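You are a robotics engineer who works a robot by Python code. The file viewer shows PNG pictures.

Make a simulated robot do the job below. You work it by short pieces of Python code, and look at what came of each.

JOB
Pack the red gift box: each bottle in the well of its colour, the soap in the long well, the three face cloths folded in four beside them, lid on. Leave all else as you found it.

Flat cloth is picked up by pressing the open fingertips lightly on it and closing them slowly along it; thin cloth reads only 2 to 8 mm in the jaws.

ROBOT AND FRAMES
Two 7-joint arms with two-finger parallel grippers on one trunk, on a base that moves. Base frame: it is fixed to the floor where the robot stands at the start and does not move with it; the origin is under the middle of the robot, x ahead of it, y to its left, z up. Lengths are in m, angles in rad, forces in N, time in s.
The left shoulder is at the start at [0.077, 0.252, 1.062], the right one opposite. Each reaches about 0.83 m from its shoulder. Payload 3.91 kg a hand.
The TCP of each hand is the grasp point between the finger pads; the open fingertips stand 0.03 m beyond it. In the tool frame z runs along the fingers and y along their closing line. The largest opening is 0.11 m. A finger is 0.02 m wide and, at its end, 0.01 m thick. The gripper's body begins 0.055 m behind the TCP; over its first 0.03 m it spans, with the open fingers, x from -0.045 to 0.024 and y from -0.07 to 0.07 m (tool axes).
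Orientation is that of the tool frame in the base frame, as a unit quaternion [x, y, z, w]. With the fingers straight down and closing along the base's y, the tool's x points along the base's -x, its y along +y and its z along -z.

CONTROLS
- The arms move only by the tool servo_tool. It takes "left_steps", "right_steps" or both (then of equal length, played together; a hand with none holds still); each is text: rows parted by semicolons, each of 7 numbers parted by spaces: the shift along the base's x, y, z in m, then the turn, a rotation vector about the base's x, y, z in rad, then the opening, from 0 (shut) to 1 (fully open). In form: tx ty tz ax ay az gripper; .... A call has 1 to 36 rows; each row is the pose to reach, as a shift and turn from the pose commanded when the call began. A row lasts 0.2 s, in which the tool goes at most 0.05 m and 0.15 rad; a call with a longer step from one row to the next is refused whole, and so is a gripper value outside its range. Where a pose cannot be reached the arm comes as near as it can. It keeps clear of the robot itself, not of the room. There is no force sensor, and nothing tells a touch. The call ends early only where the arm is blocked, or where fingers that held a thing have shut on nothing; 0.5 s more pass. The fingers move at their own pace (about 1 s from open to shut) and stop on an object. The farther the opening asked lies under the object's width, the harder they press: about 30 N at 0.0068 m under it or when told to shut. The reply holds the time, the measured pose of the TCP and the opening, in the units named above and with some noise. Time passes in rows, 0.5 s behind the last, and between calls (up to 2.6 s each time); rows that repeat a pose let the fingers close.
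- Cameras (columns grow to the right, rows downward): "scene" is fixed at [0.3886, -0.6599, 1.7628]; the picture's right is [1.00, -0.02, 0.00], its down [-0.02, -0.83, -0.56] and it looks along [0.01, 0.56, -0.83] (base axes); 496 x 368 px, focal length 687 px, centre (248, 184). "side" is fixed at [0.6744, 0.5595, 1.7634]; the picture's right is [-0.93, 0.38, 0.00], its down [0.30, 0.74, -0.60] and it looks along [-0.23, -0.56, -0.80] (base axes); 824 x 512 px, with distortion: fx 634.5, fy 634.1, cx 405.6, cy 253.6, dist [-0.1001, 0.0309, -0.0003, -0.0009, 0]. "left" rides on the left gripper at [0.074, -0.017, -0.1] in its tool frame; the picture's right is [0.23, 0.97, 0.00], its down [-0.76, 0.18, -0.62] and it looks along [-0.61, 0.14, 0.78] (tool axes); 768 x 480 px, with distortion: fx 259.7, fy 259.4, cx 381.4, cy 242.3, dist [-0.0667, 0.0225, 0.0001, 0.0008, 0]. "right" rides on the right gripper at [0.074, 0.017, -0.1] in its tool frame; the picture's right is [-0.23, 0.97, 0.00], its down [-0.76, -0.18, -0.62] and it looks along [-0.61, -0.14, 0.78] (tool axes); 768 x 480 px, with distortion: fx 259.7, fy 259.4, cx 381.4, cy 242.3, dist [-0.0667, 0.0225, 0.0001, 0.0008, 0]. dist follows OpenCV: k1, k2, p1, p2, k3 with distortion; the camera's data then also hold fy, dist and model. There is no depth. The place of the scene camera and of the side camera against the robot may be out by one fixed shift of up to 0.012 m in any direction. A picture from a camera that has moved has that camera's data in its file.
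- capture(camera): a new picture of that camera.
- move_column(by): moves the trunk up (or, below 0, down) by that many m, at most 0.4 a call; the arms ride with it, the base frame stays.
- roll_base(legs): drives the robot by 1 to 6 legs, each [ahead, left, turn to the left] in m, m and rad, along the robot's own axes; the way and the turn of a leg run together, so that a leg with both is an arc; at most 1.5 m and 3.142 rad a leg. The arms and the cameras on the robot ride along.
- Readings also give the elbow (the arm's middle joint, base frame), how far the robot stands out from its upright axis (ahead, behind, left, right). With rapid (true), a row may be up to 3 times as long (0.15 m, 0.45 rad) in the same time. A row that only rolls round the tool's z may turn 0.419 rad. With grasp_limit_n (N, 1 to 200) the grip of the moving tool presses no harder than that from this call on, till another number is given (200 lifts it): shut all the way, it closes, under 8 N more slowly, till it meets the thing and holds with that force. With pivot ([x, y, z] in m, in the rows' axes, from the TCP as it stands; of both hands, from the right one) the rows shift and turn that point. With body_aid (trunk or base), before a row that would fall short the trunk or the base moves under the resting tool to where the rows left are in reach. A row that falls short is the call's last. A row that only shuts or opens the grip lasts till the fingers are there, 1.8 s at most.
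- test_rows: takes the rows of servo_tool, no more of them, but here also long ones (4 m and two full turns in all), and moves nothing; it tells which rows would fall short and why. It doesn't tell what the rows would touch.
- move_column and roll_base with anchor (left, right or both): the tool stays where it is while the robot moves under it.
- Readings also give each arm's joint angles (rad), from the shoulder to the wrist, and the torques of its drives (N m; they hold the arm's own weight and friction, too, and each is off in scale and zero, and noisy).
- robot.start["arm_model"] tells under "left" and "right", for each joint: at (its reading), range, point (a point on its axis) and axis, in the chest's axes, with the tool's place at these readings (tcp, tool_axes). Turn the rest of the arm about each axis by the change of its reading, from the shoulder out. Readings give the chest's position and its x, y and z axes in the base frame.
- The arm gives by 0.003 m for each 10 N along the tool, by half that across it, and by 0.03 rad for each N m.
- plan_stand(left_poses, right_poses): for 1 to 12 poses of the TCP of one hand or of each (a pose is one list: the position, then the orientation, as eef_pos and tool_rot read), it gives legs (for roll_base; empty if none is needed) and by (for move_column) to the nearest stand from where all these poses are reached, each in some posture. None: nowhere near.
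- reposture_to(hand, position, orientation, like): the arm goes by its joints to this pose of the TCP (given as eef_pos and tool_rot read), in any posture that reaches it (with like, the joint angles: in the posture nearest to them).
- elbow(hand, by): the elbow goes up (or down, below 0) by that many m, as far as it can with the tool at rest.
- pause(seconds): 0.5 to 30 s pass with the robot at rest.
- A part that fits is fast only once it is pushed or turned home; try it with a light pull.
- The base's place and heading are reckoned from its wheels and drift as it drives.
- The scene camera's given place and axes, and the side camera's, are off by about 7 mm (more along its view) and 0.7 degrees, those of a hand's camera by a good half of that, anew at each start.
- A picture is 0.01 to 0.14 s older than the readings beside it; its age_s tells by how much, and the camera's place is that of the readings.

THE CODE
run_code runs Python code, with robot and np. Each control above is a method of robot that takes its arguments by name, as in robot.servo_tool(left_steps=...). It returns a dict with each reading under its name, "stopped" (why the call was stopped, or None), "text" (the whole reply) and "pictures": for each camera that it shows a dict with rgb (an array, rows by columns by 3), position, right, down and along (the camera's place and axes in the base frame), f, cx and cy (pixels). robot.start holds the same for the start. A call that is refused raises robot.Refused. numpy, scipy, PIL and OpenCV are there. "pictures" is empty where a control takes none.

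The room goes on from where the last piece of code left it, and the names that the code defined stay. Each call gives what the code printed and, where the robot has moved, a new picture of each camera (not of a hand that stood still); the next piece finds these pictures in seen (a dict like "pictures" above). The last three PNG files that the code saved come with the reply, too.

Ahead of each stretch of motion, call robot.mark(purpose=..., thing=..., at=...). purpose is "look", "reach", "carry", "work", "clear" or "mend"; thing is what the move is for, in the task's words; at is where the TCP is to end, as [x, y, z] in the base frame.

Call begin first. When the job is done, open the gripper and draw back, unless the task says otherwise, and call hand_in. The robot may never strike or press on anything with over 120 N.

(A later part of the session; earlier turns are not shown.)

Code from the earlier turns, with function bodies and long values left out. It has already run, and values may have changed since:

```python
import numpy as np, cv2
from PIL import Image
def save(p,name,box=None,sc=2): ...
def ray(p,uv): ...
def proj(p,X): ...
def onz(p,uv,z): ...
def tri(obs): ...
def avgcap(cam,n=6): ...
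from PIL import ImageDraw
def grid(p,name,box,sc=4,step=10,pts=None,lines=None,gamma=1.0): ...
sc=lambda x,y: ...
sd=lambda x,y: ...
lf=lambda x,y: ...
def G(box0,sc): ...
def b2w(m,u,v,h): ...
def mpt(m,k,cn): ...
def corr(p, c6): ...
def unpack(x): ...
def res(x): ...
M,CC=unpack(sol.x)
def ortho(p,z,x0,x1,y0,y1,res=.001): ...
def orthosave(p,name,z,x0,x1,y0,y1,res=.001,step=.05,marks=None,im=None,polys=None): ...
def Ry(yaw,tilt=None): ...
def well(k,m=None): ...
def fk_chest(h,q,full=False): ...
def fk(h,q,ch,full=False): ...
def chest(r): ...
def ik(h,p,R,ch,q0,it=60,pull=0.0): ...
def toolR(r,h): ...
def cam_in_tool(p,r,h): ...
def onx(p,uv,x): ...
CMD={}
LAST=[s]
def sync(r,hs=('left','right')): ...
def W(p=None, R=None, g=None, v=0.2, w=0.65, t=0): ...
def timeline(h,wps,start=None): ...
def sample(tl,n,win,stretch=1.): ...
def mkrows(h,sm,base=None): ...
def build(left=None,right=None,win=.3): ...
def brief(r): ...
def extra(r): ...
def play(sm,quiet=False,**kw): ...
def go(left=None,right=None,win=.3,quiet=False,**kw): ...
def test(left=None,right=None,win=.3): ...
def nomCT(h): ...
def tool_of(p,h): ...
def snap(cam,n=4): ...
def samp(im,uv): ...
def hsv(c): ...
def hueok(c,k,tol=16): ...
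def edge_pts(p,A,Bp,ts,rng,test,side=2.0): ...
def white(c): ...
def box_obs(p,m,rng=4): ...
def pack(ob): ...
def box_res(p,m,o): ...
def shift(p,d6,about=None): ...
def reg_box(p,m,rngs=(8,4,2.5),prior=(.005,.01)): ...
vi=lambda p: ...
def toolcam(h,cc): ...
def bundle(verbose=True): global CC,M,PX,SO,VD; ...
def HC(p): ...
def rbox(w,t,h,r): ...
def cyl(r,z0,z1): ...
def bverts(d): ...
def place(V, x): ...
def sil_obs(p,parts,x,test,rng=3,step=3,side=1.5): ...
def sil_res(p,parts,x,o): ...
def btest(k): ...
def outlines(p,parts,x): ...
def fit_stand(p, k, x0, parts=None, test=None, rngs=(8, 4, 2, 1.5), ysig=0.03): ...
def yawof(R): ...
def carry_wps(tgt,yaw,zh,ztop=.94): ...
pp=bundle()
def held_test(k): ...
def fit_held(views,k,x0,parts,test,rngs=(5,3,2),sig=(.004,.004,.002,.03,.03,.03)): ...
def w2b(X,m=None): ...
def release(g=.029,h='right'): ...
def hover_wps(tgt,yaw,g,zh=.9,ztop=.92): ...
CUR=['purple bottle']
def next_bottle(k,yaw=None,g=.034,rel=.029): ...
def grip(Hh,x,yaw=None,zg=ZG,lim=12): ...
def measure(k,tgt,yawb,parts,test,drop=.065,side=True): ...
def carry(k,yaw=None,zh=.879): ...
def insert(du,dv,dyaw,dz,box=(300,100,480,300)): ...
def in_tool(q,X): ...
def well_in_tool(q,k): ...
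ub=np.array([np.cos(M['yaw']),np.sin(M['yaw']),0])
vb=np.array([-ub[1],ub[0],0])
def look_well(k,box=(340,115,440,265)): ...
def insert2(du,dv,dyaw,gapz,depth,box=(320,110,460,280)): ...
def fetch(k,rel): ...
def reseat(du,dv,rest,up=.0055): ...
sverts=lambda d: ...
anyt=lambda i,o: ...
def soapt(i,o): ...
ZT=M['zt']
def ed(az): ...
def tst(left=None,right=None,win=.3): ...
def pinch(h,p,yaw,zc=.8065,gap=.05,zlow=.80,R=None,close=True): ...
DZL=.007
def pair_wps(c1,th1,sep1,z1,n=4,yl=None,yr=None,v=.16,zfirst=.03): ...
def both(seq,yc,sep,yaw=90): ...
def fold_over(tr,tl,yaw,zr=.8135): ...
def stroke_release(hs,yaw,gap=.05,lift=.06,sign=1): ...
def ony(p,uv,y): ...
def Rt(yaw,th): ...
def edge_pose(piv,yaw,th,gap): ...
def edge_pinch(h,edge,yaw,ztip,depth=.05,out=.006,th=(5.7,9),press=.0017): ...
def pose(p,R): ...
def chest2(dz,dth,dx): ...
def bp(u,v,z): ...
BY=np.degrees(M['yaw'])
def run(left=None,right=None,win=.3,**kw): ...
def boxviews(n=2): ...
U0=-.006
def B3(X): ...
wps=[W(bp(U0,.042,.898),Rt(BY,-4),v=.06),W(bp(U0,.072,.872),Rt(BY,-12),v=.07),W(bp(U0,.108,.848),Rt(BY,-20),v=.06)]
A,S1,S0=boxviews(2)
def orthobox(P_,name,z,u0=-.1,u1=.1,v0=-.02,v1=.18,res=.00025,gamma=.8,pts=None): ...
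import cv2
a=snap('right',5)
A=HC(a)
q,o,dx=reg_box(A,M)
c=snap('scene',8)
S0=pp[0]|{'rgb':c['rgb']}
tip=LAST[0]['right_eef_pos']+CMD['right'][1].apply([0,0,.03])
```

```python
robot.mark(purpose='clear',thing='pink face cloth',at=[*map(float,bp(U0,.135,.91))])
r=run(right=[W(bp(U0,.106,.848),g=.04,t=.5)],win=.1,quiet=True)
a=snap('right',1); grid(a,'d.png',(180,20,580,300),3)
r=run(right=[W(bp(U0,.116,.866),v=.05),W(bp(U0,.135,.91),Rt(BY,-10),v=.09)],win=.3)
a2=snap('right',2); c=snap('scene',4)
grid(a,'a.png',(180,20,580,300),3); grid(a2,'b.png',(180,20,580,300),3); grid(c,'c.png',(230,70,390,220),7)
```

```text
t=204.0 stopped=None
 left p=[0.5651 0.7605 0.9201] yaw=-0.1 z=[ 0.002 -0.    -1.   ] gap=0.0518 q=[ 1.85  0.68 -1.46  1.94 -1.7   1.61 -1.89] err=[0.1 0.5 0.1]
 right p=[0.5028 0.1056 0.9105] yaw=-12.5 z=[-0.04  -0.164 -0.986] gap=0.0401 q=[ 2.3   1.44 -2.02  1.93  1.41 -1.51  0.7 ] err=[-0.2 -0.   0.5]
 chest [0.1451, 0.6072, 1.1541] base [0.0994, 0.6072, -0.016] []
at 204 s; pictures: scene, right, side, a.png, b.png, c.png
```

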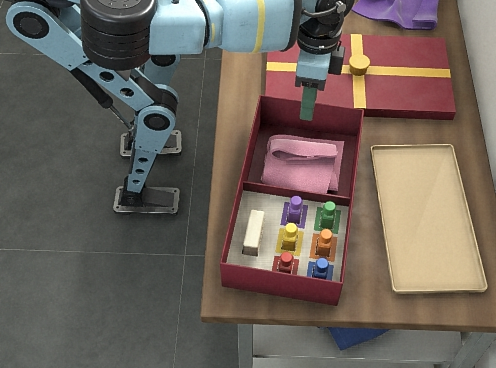

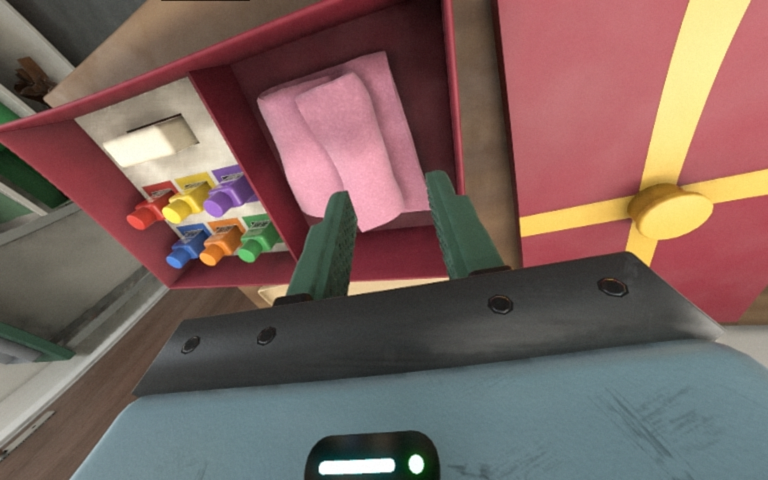

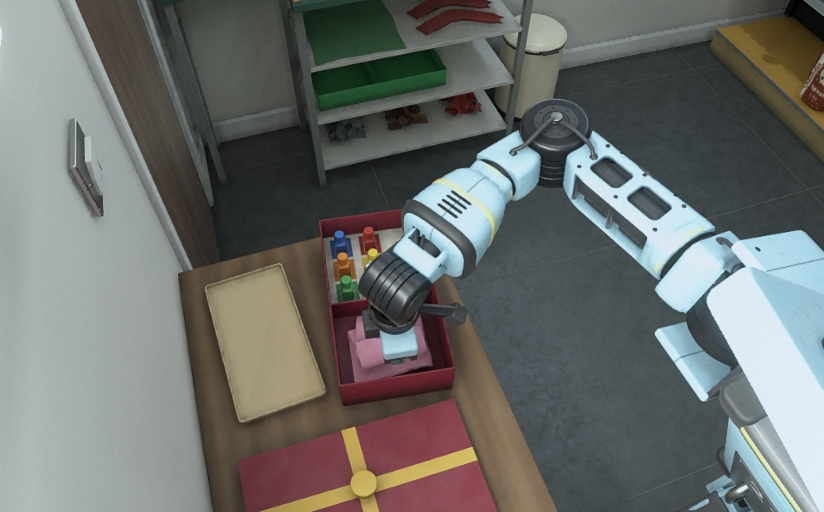

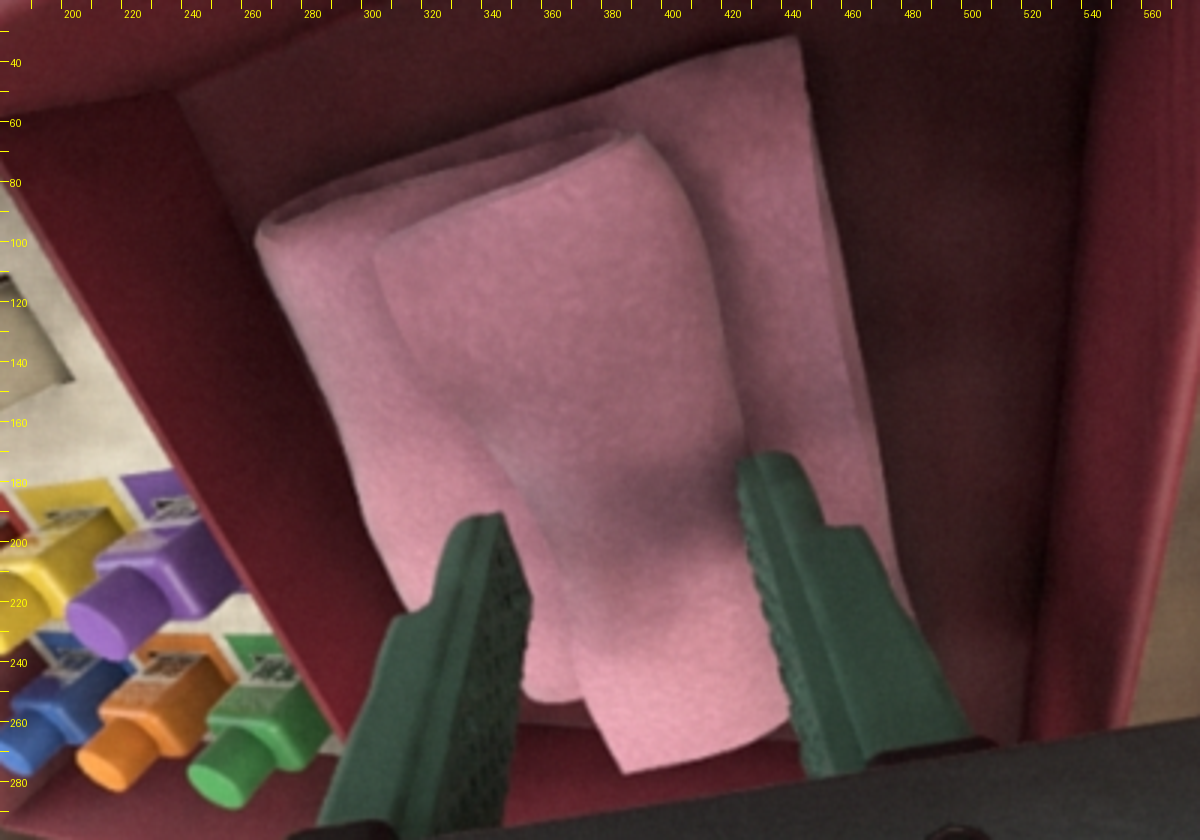

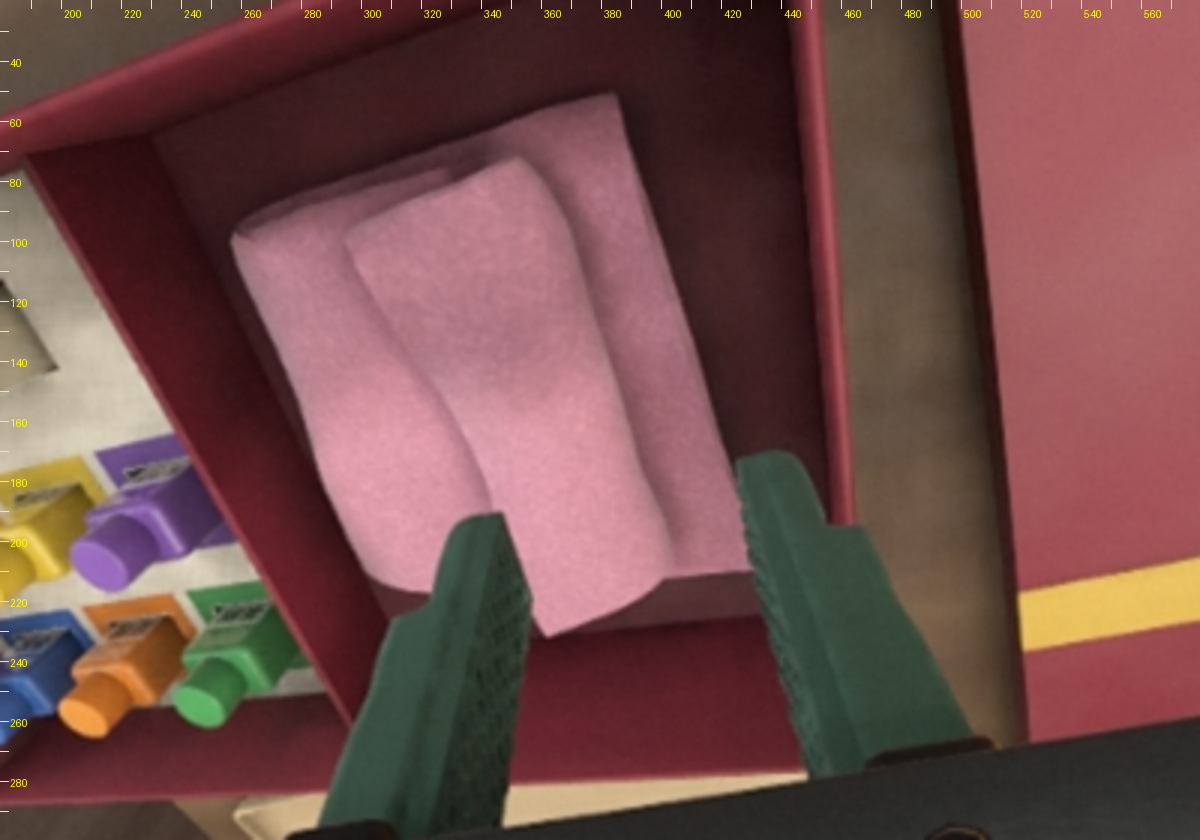

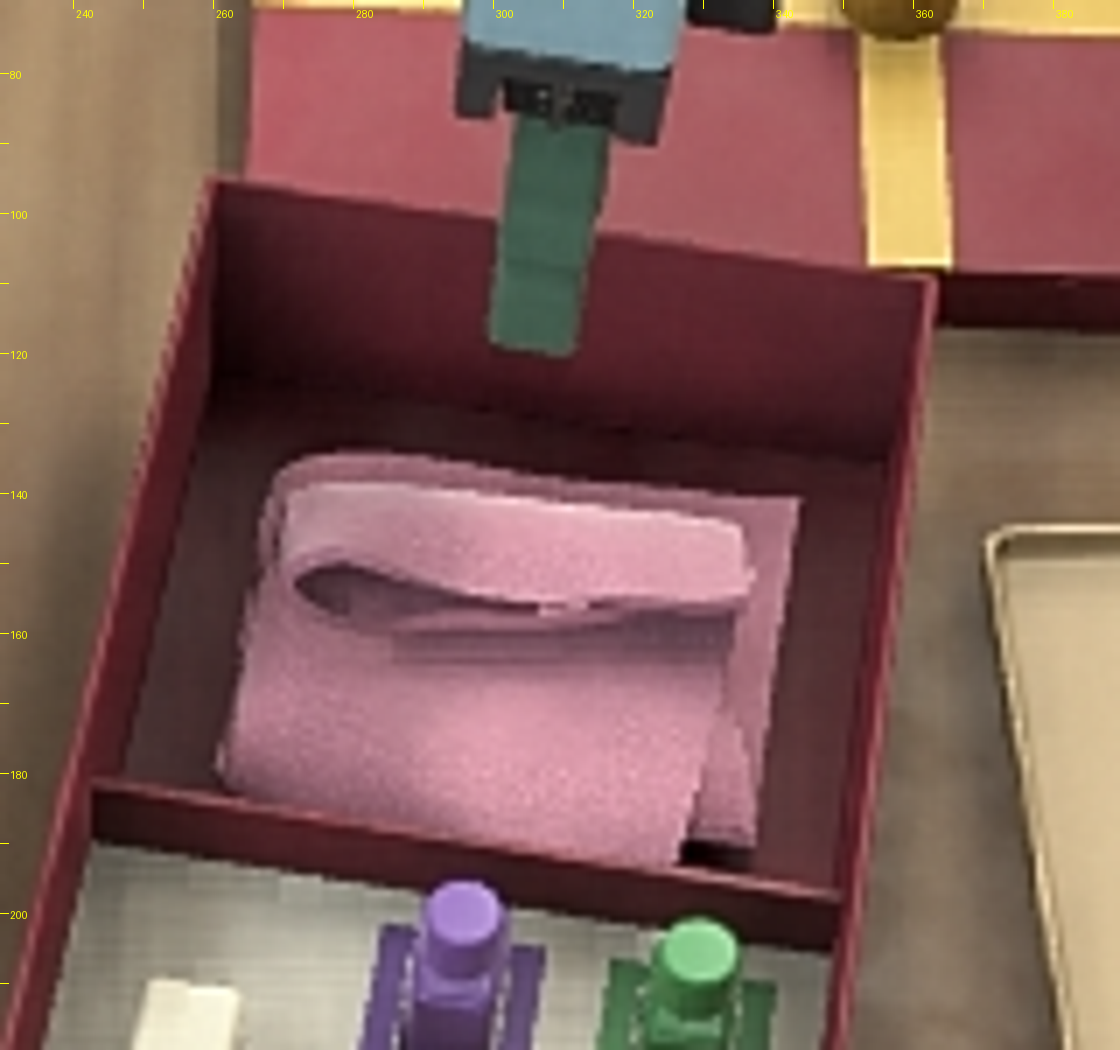

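```python
A=HC(a2); q,o,dx=reg_box(A,M); S0=pp[0]|{'rgb':c['rgb']}
for nm,h_,s_ in(('corner',(362,232),(336.5,155.5)),('loop',(295,98),(271.5,153)),('2nd crease corner',(256,99),(260.5,179)),('hem bend near',(351,72),(270,140))):
    X,e=tri([(q,np.array(h_,float)),(S0,np.array(s_,float))]); print(nm,B3(X),np.round(X[2],4),e)
# edge profile: intersect scene edge rays with the hand camera's edge curve
he=np.array([(295,98),(299,114),(308,130),(318,144),(328,157),(337,173),(343,190),(358,224),(362,232)],float)
hs=np.concatenate([np.linspace(he[i],he[i+1],30) for i in range(len(he)-1)])
for s_ in((280,150),(290,152),(300,154.5),(310,156),(320,155.5),(330,155.5)):
    best=min((tri([(q,h_),(S0,np.array(s_,float))]) for h_ in hs),key=lambda t:np.abs(t[1]).sum()); print(s_,B3(best[0]),round(best[0][2],4))
print(B3(q['position']-A['position']+LAST[0]['right_eef_pos']),B3(LAST[0]['right_eef_pos']),dx)
```

```text
corner [0.0587 0.0829 0.049 ] 0.8255 [array([-0.1, -0.1]), array([0.1, 0. ])]
loop [-0.0543  0.0689  0.0473] 0.8239 [array([1.5, 2.9]), array([-1.1,  0. ])]
2nd crease corner [-0.0627  0.0259  0.0269] 0.8034 [array([-0.8, -1.4]), array([0.6, 0.1])]
hem bend near [-0.061   0.1074  0.0339] 0.8104 [array([-0.1, -0.2]), array([0.1, 0.1])]
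(280, 150) [-0.0383  0.0725  0.0549] 0.8314
(290, 152) [-0.021   0.0751  0.0501] 0.8266
(300, 154.5) [-0.0037  0.0767  0.0448] 0.8213
(310, 156) [0.0138 0.0773 0.044 ] 0.8205
(320, 155.5) [0.0305 0.0794 0.0465] 0.823
(330, 155.5) [0.0476 0.0813 0.0482] 0.8247
[-0.0025  0.1347  0.1366] [-0.0077  0.1326  0.134 ] [ 0.0056  0.001   0.0026  0.0105  0.0037 -0.0039]
at 204 s; pictures: none, as the robot has not moved
```

```python
def tipw(u,vv,z,th,**kw):
    R=Rt(BY,th); return W(bp(u,vv,z)-R.apply([0,0,.03]),R,**kw)
wps=[tipw(-.004,.05,.855,8,g=0,v=.12,t=.8),tipw(-.004,.048,.82,10,v=.08),tipw(-.004,.052,.802,10,v=.05),tipw(-.004,.078,.802,12,v=.06),tipw(-.004,.102,.808,15,v=.06),tipw(-.004,.124,.818,18,v=.06),tipw(-.004,.132,.845,15,v=.08),tipw(-.004,.128,.90,5,v=.12)]
robot.mark(purpose='mend',thing='pink face cloth',at=[*map(float,wps[-1]['p'])])
r=run(right=wps,win=.2)
a2=snap('right',2); c=snap('scene',4)
grid(a2,'b.png',(180,20,580,300),3); grid(c,'c.png',(230,70,390,220),7)
```

```text
t=208.3 stopped=None
 left p=[0.5651 0.7605 0.9201] yaw=-0.1 z=[ 0.002 -0.    -1.   ] gap=0.0518 q=[ 1.85  0.68 -1.46  1.94 -1.7   1.61 -1.89] err=[0.1 0.5 0.1]
 right p=[0.5036 0.0951 0.9306] yaw=-12.8 z=[ 0.018  0.086 -0.996] gap=0.0000 q=[ 2.21  1.54 -1.84  1.83  1.63 -1.45  0.49] err=[ 0.7 -0.7  0.7]
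 chest [0.1452, 0.6072, 1.1541] base [0.0994, 0.6072, -0.016] []
at 208 s; pictures: scene, right, side, b.png, c.png
```

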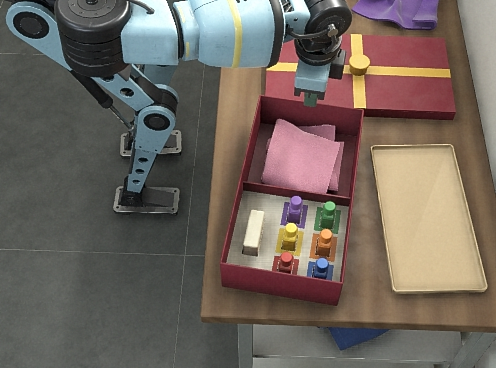

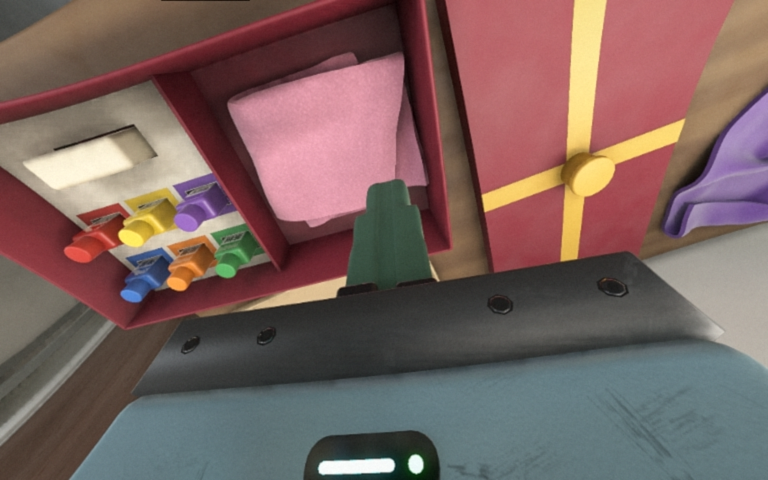

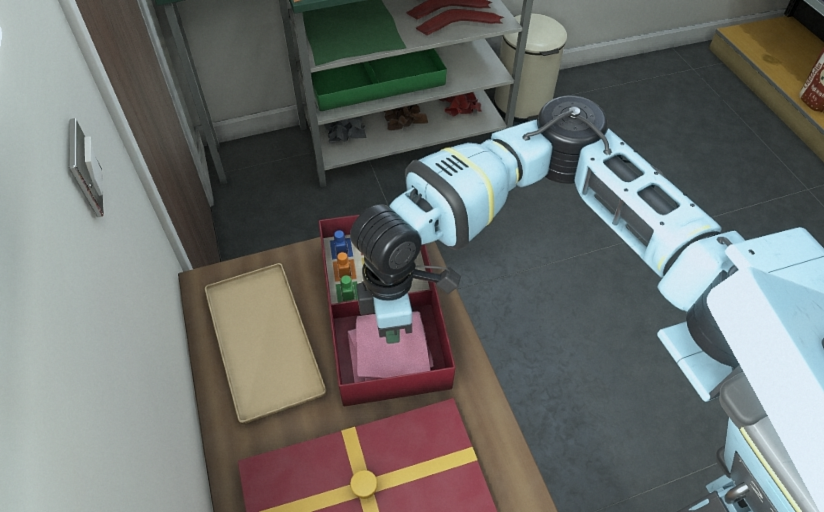

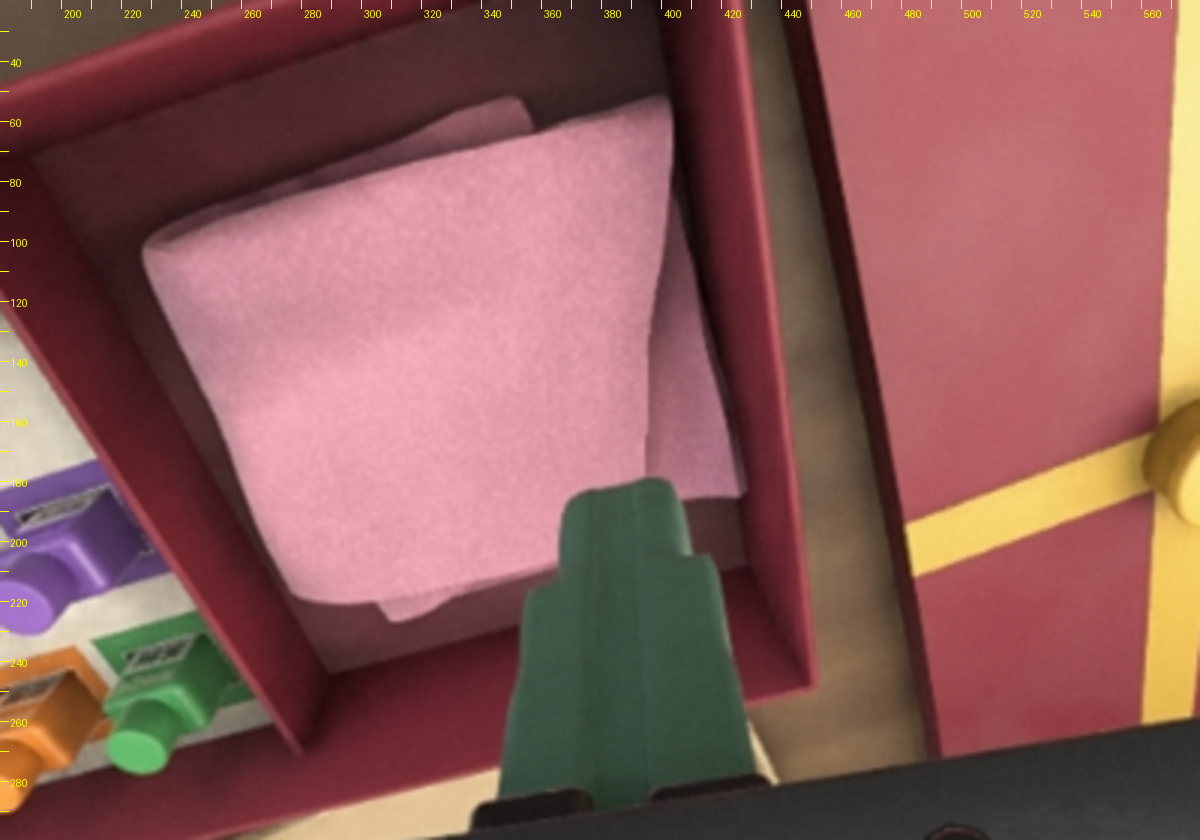

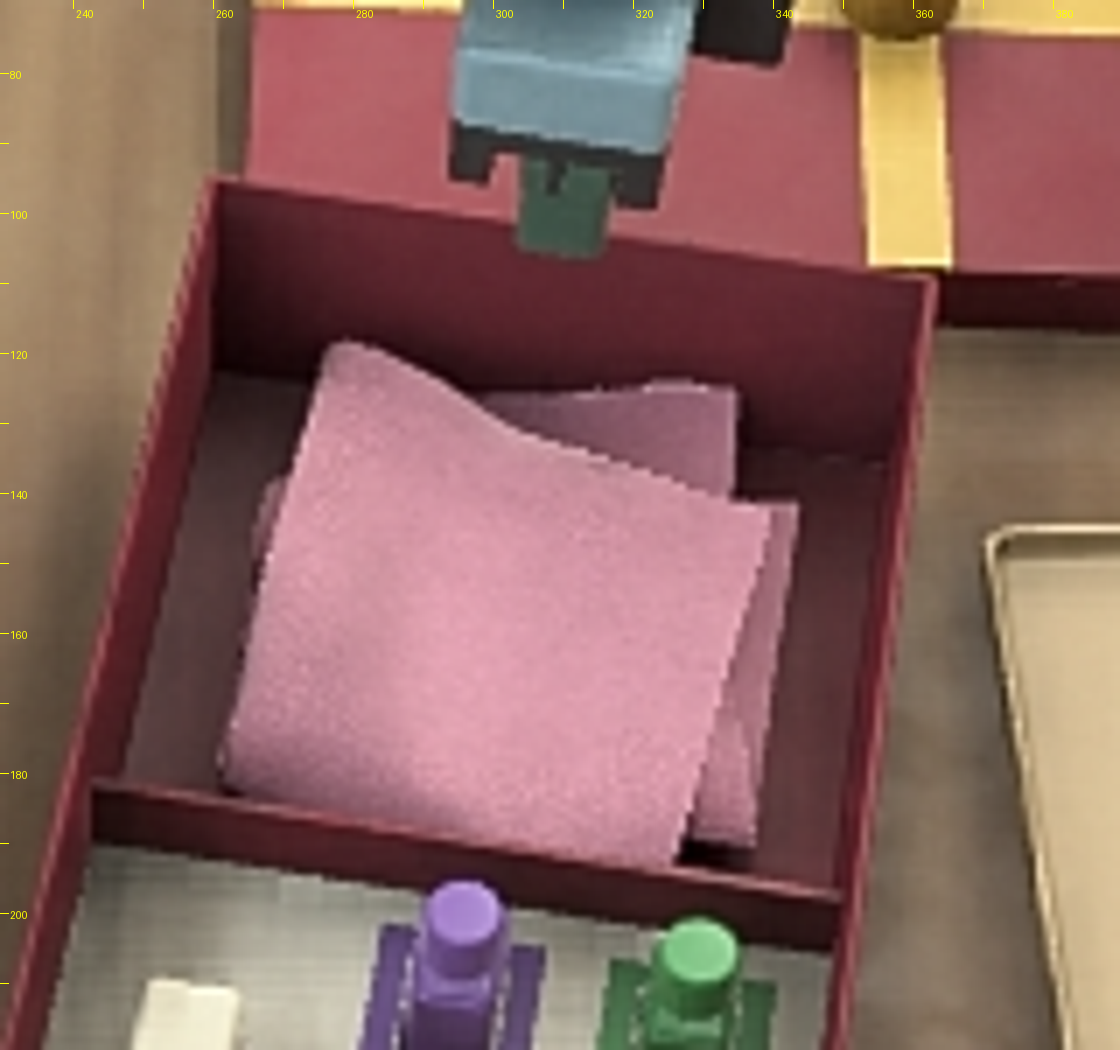

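```python
CUR[0]='purple face cloth'
b=snap('left',6); B=HC(b); c=snap('scene',6); S0=pp[0]|{'rgb':c['rgb']}
grid(b,'a.png',(0,130,280,310),4.4)
orthosave(B,'b.png',ZT+DZL+.005,.60,.88,.38,.70,res=.0003,step=.025)
grid(c,'c.png',(340,0,450,40),10)
```

```text
at 208 s; pictures: a.png, b.png, c.png
```

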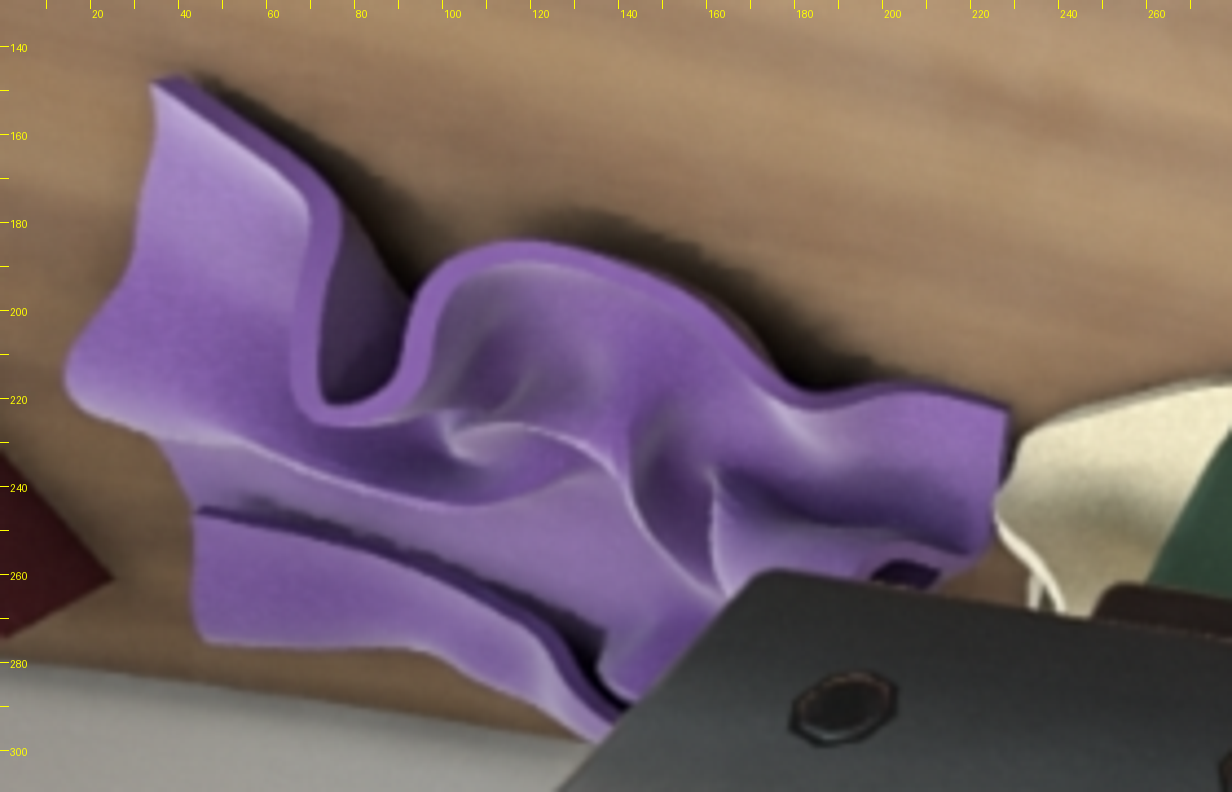

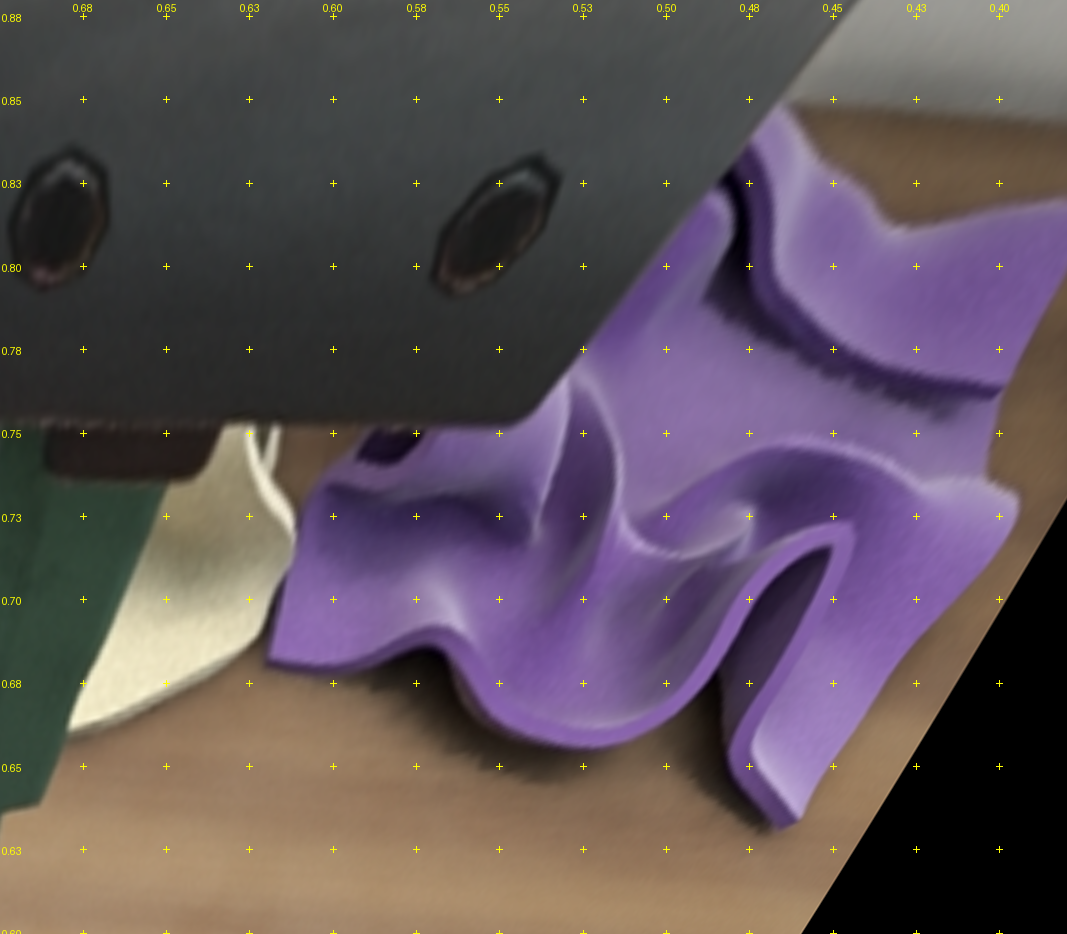

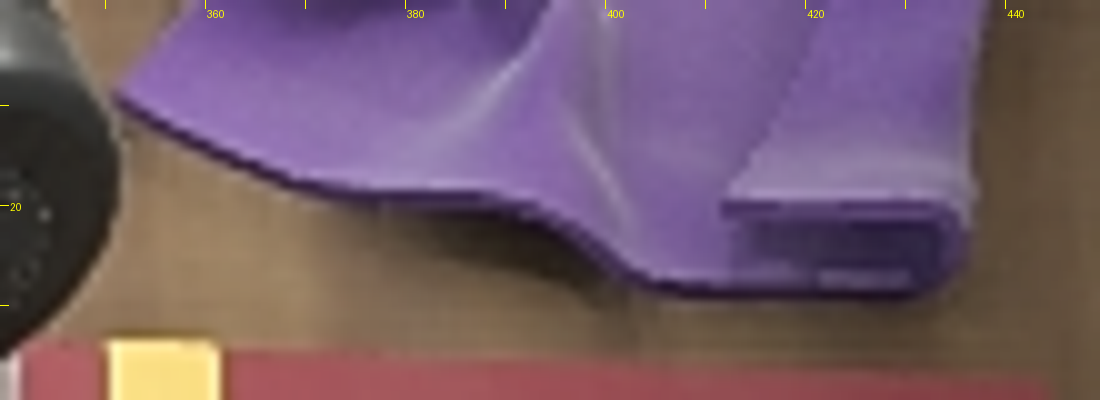

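```python
wr=[W([.54,.22,.95],Ry(12),.03,v=.22),W([.645,.425,.915],Ry(50),.05,v=.22)]
robot.mark(purpose='reach',thing=CUR[0],at=[.672,.452,.809])
r=run(right=wr,win=.4)
a=snap('right',5); A=HC(a)
grid(a,'a.png',(200,100,560,300),3.4)
orthosave(A,'b.png',ZT+.005,.60,.88,.38,.70,res=.0003,step=.025)
```

```text
t=211.0 stopped=None
 left p=[0.5651 0.7603 0.9202] yaw=-0.2 z=[ 0.002 -0.    -1.   ] gap=0.0518 q=[ 1.85  0.68 -1.46  1.94 -1.7   1.61 -1.89] err=[0.1 0.3 0.2]
 right p=[0.6453 0.425  0.9154] yaw=49.7 z=[-0.01  -0.002 -1.   ] gap=0.0498 q=[ 2.09  0.59 -1.79  1.58  1.63 -1.4   0.1 ] err=[0.3 0.  0.4]
 chest [0.1451, 0.6071, 1.1542] base [0.0994, 0.6072, -0.016] []
at 211 s; pictures: scene, right, side, a.png, b.png
```

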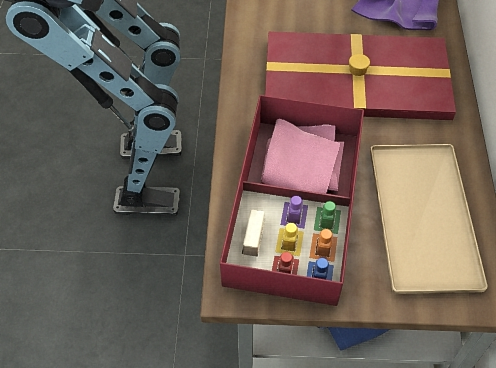

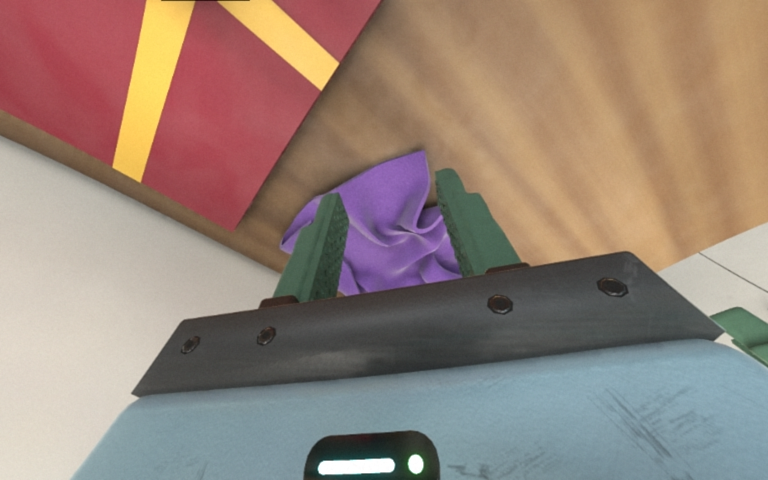

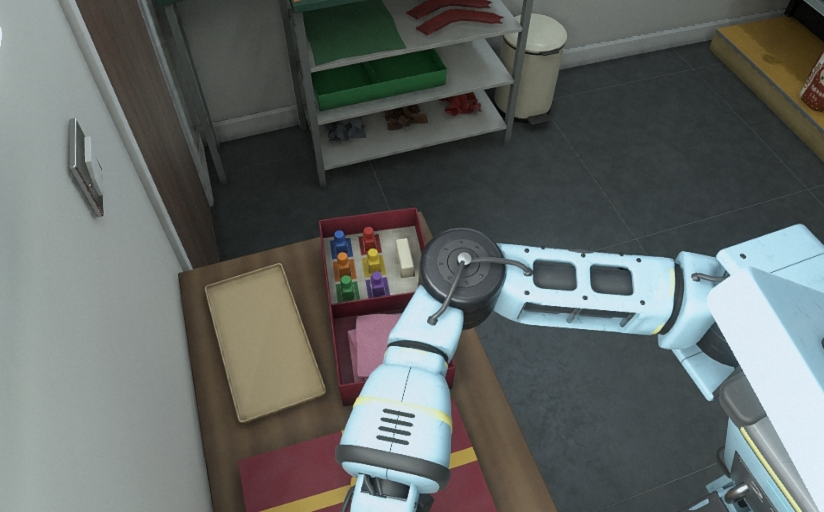

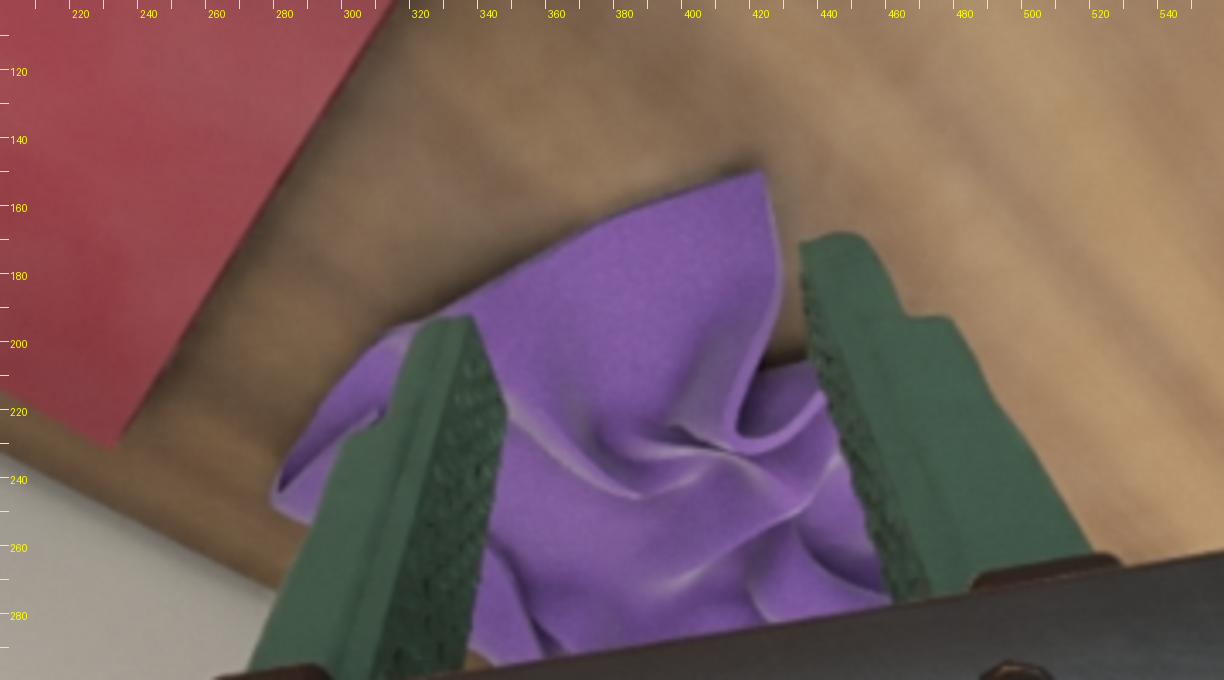

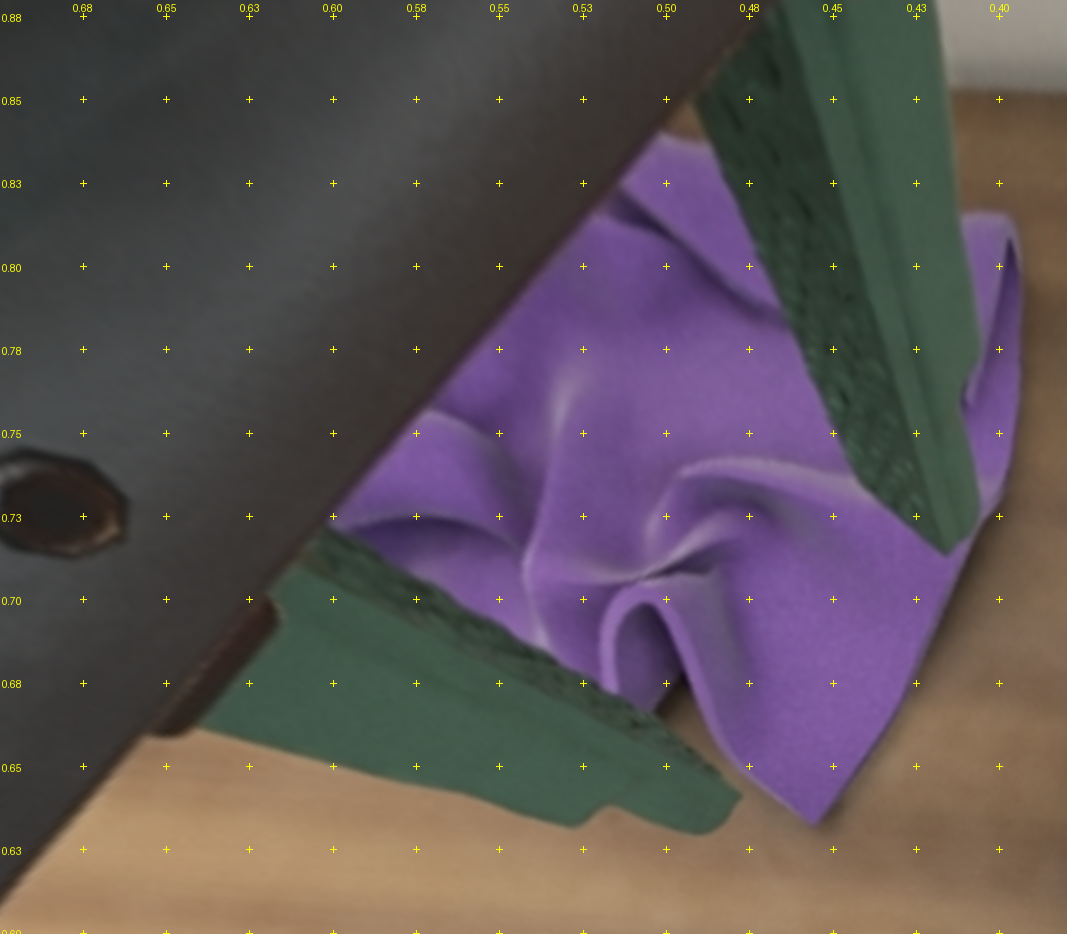

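```python
P1=np.array([.634,.456]); p=P1+.016*ed(56)+.031*ed(-34); print(p)
robot.mark(purpose='reach',thing=CUR[0],at=[*map(float,p),.8075])
r=pinch('right',p,56,zc=.8072,gap=.048)
```

```text
[0.6686 0.4519]
right press mm 2.7
t=214.8 stopped=None
 left p=[0.5648 0.7605 0.9203] yaw=-0.1 z=[ 0.004 -0.    -1.   ] gap=0.0518 q=[ 1.85  0.68 -1.47  1.94 -1.7   1.61 -1.89] err=[-0.2  0.5  0.3]
 right p=[0.6693 0.452  0.81  ] yaw=55.8 z=[ 0.001 -0.002 -1.   ] gap=0.0047 q=[ 1.9   0.43 -1.83  1.34  1.53 -1.24 -0.05] err=[0.7 0.1 2.1]
 chest [0.1443, 0.607, 1.1553] base [0.0994, 0.6072, -0.016] []
at 215 s; pictures: scene, right, side, a.png, b.png
```

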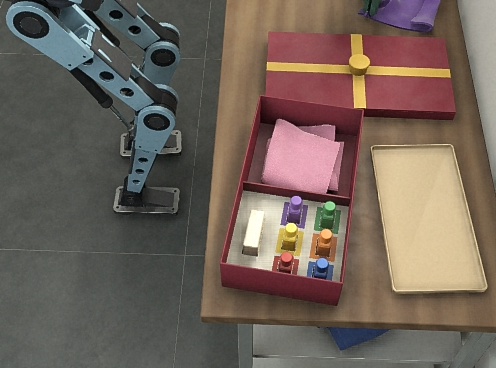

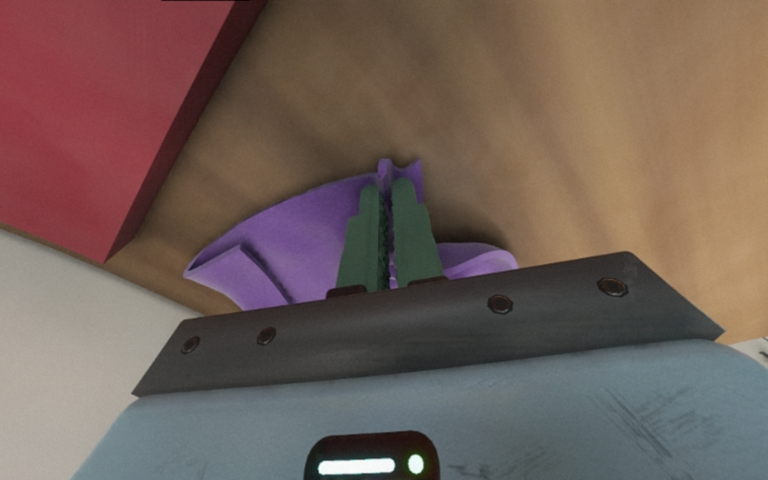

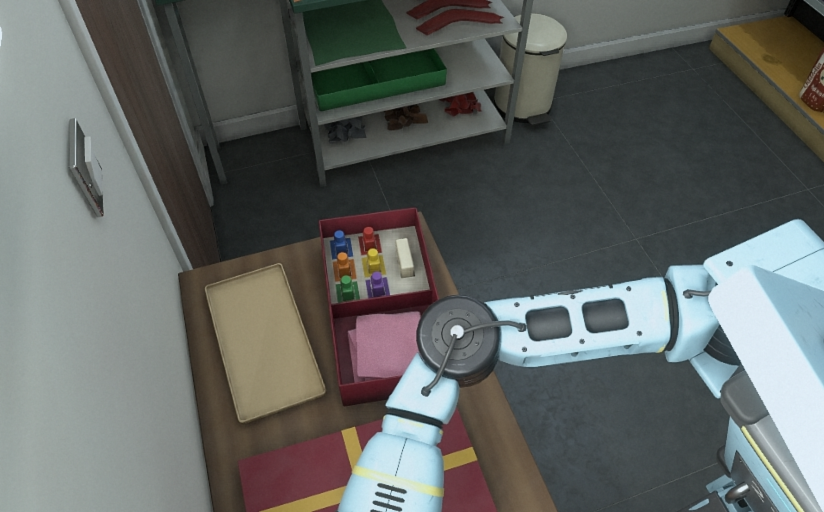

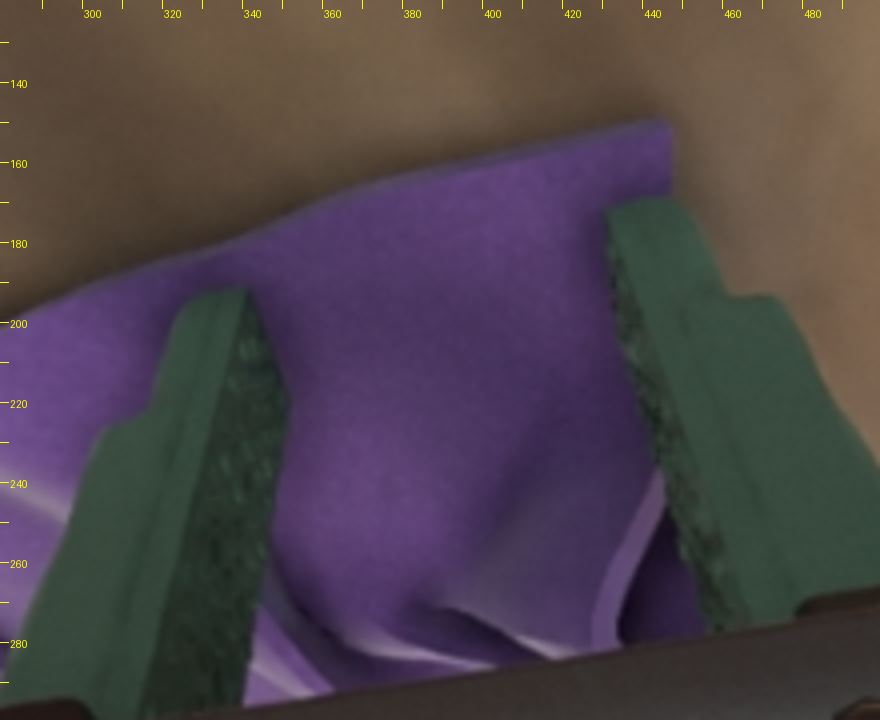

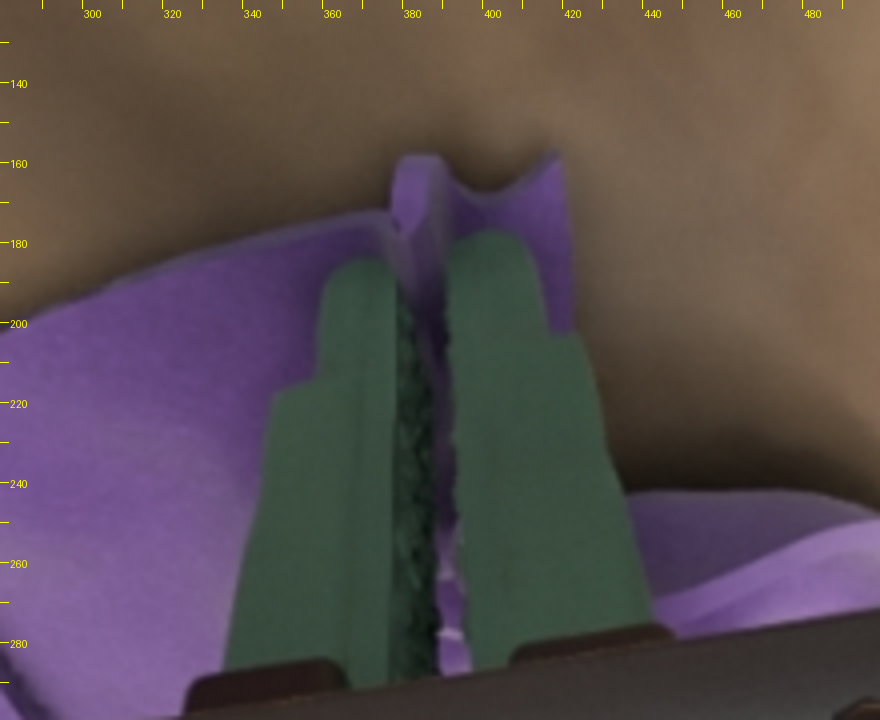

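```python
b=snap('left',6); B=HC(b)
grid(b,'a.png',(60,170,300,300),5)
orthosave(B,'b.png',ZT+DZL+.005,.60,.88,.42,.72,res=.0003,step=.025)
```

```text
at 215 s; pictures: a.png, b.png
```

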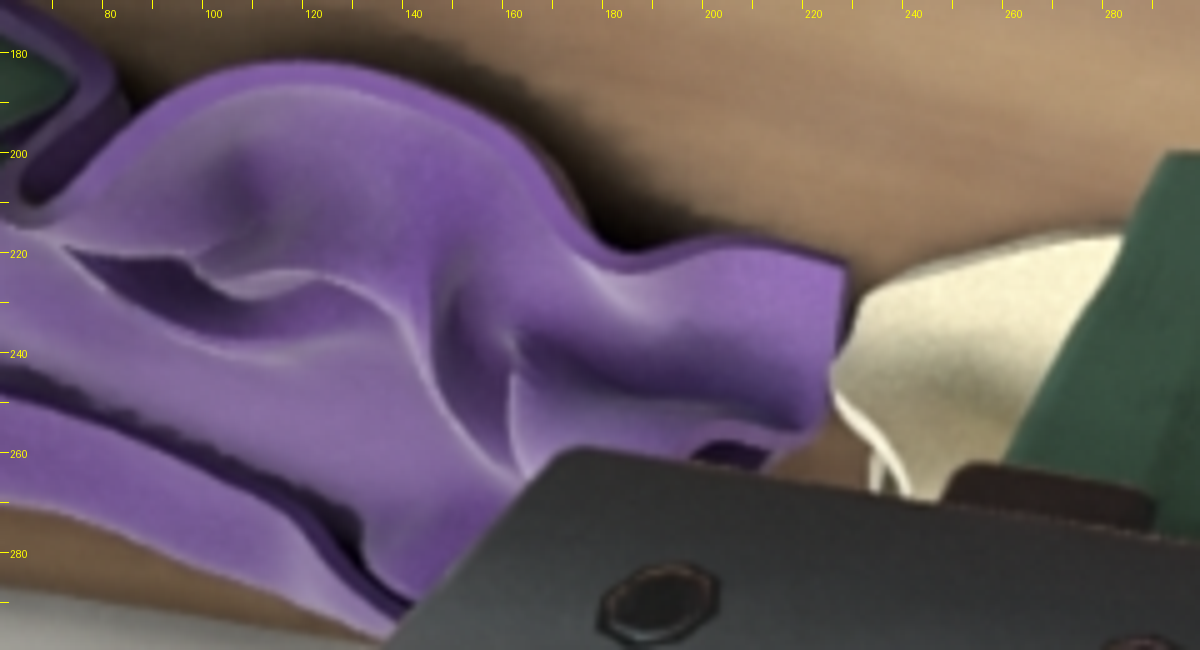

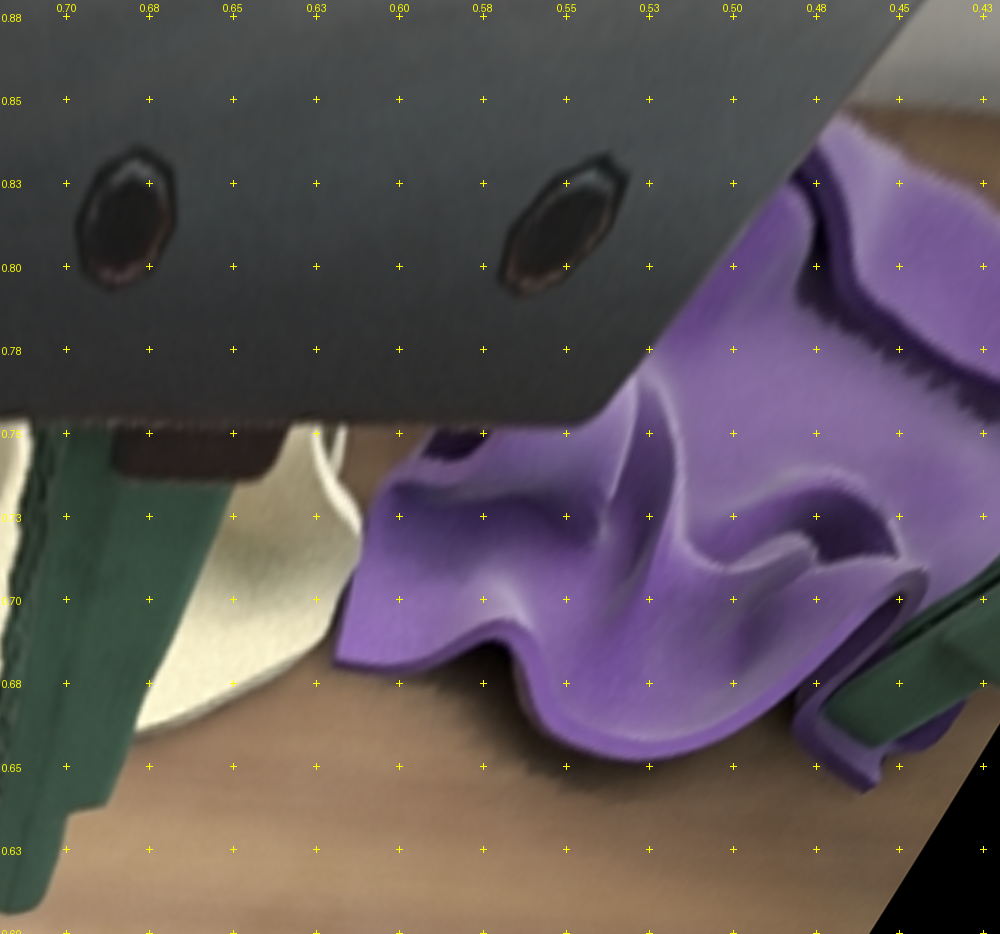

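```python
wr=[W([.655,.448,.835],v=.08),W([.56,.43,.845],Ry(72),v=.12)]
robot.mark(purpose='carry',thing=CUR[0],at=[.56,.43,.845])
r=run(right=wr,win=.3)
b=snap('left',4); B=HC(b); a=snap('right',3); A=HC(a)
grid(b,'a.png',(0,80,320,300),3.8)
orthosave(B,'b.png',ZT+DZL+.005,.52,.82,.40,.72,res=.0003,step=.025); save(a,'c.png',sc=1.5)
```

```text
t=216.8 stopped=None
 left p=[0.565  0.7606 0.92  ] yaw=-0.1 z=[ 0.002 -0.    -1.   ] gap=0.0518 q=[ 1.85  0.68 -1.46  1.94 -1.7   1.61 -1.89] err=[ 0.   0.6 -0. ]
 right p=[0.5598 0.4301 0.8456] yaw=71.8 z=[ 0.003 -0.    -1.   ] gap=0.0045 q=[ 2.01  0.68 -1.89  1.9   1.45 -1.26 -0.02] err=[-0.2  0.1  0.6]
 chest [0.1451, 0.6072, 1.1541] base [0.0994, 0.6072, -0.016] []
at 217 s; pictures: scene, right, side, a.png, b.png, c.png
```

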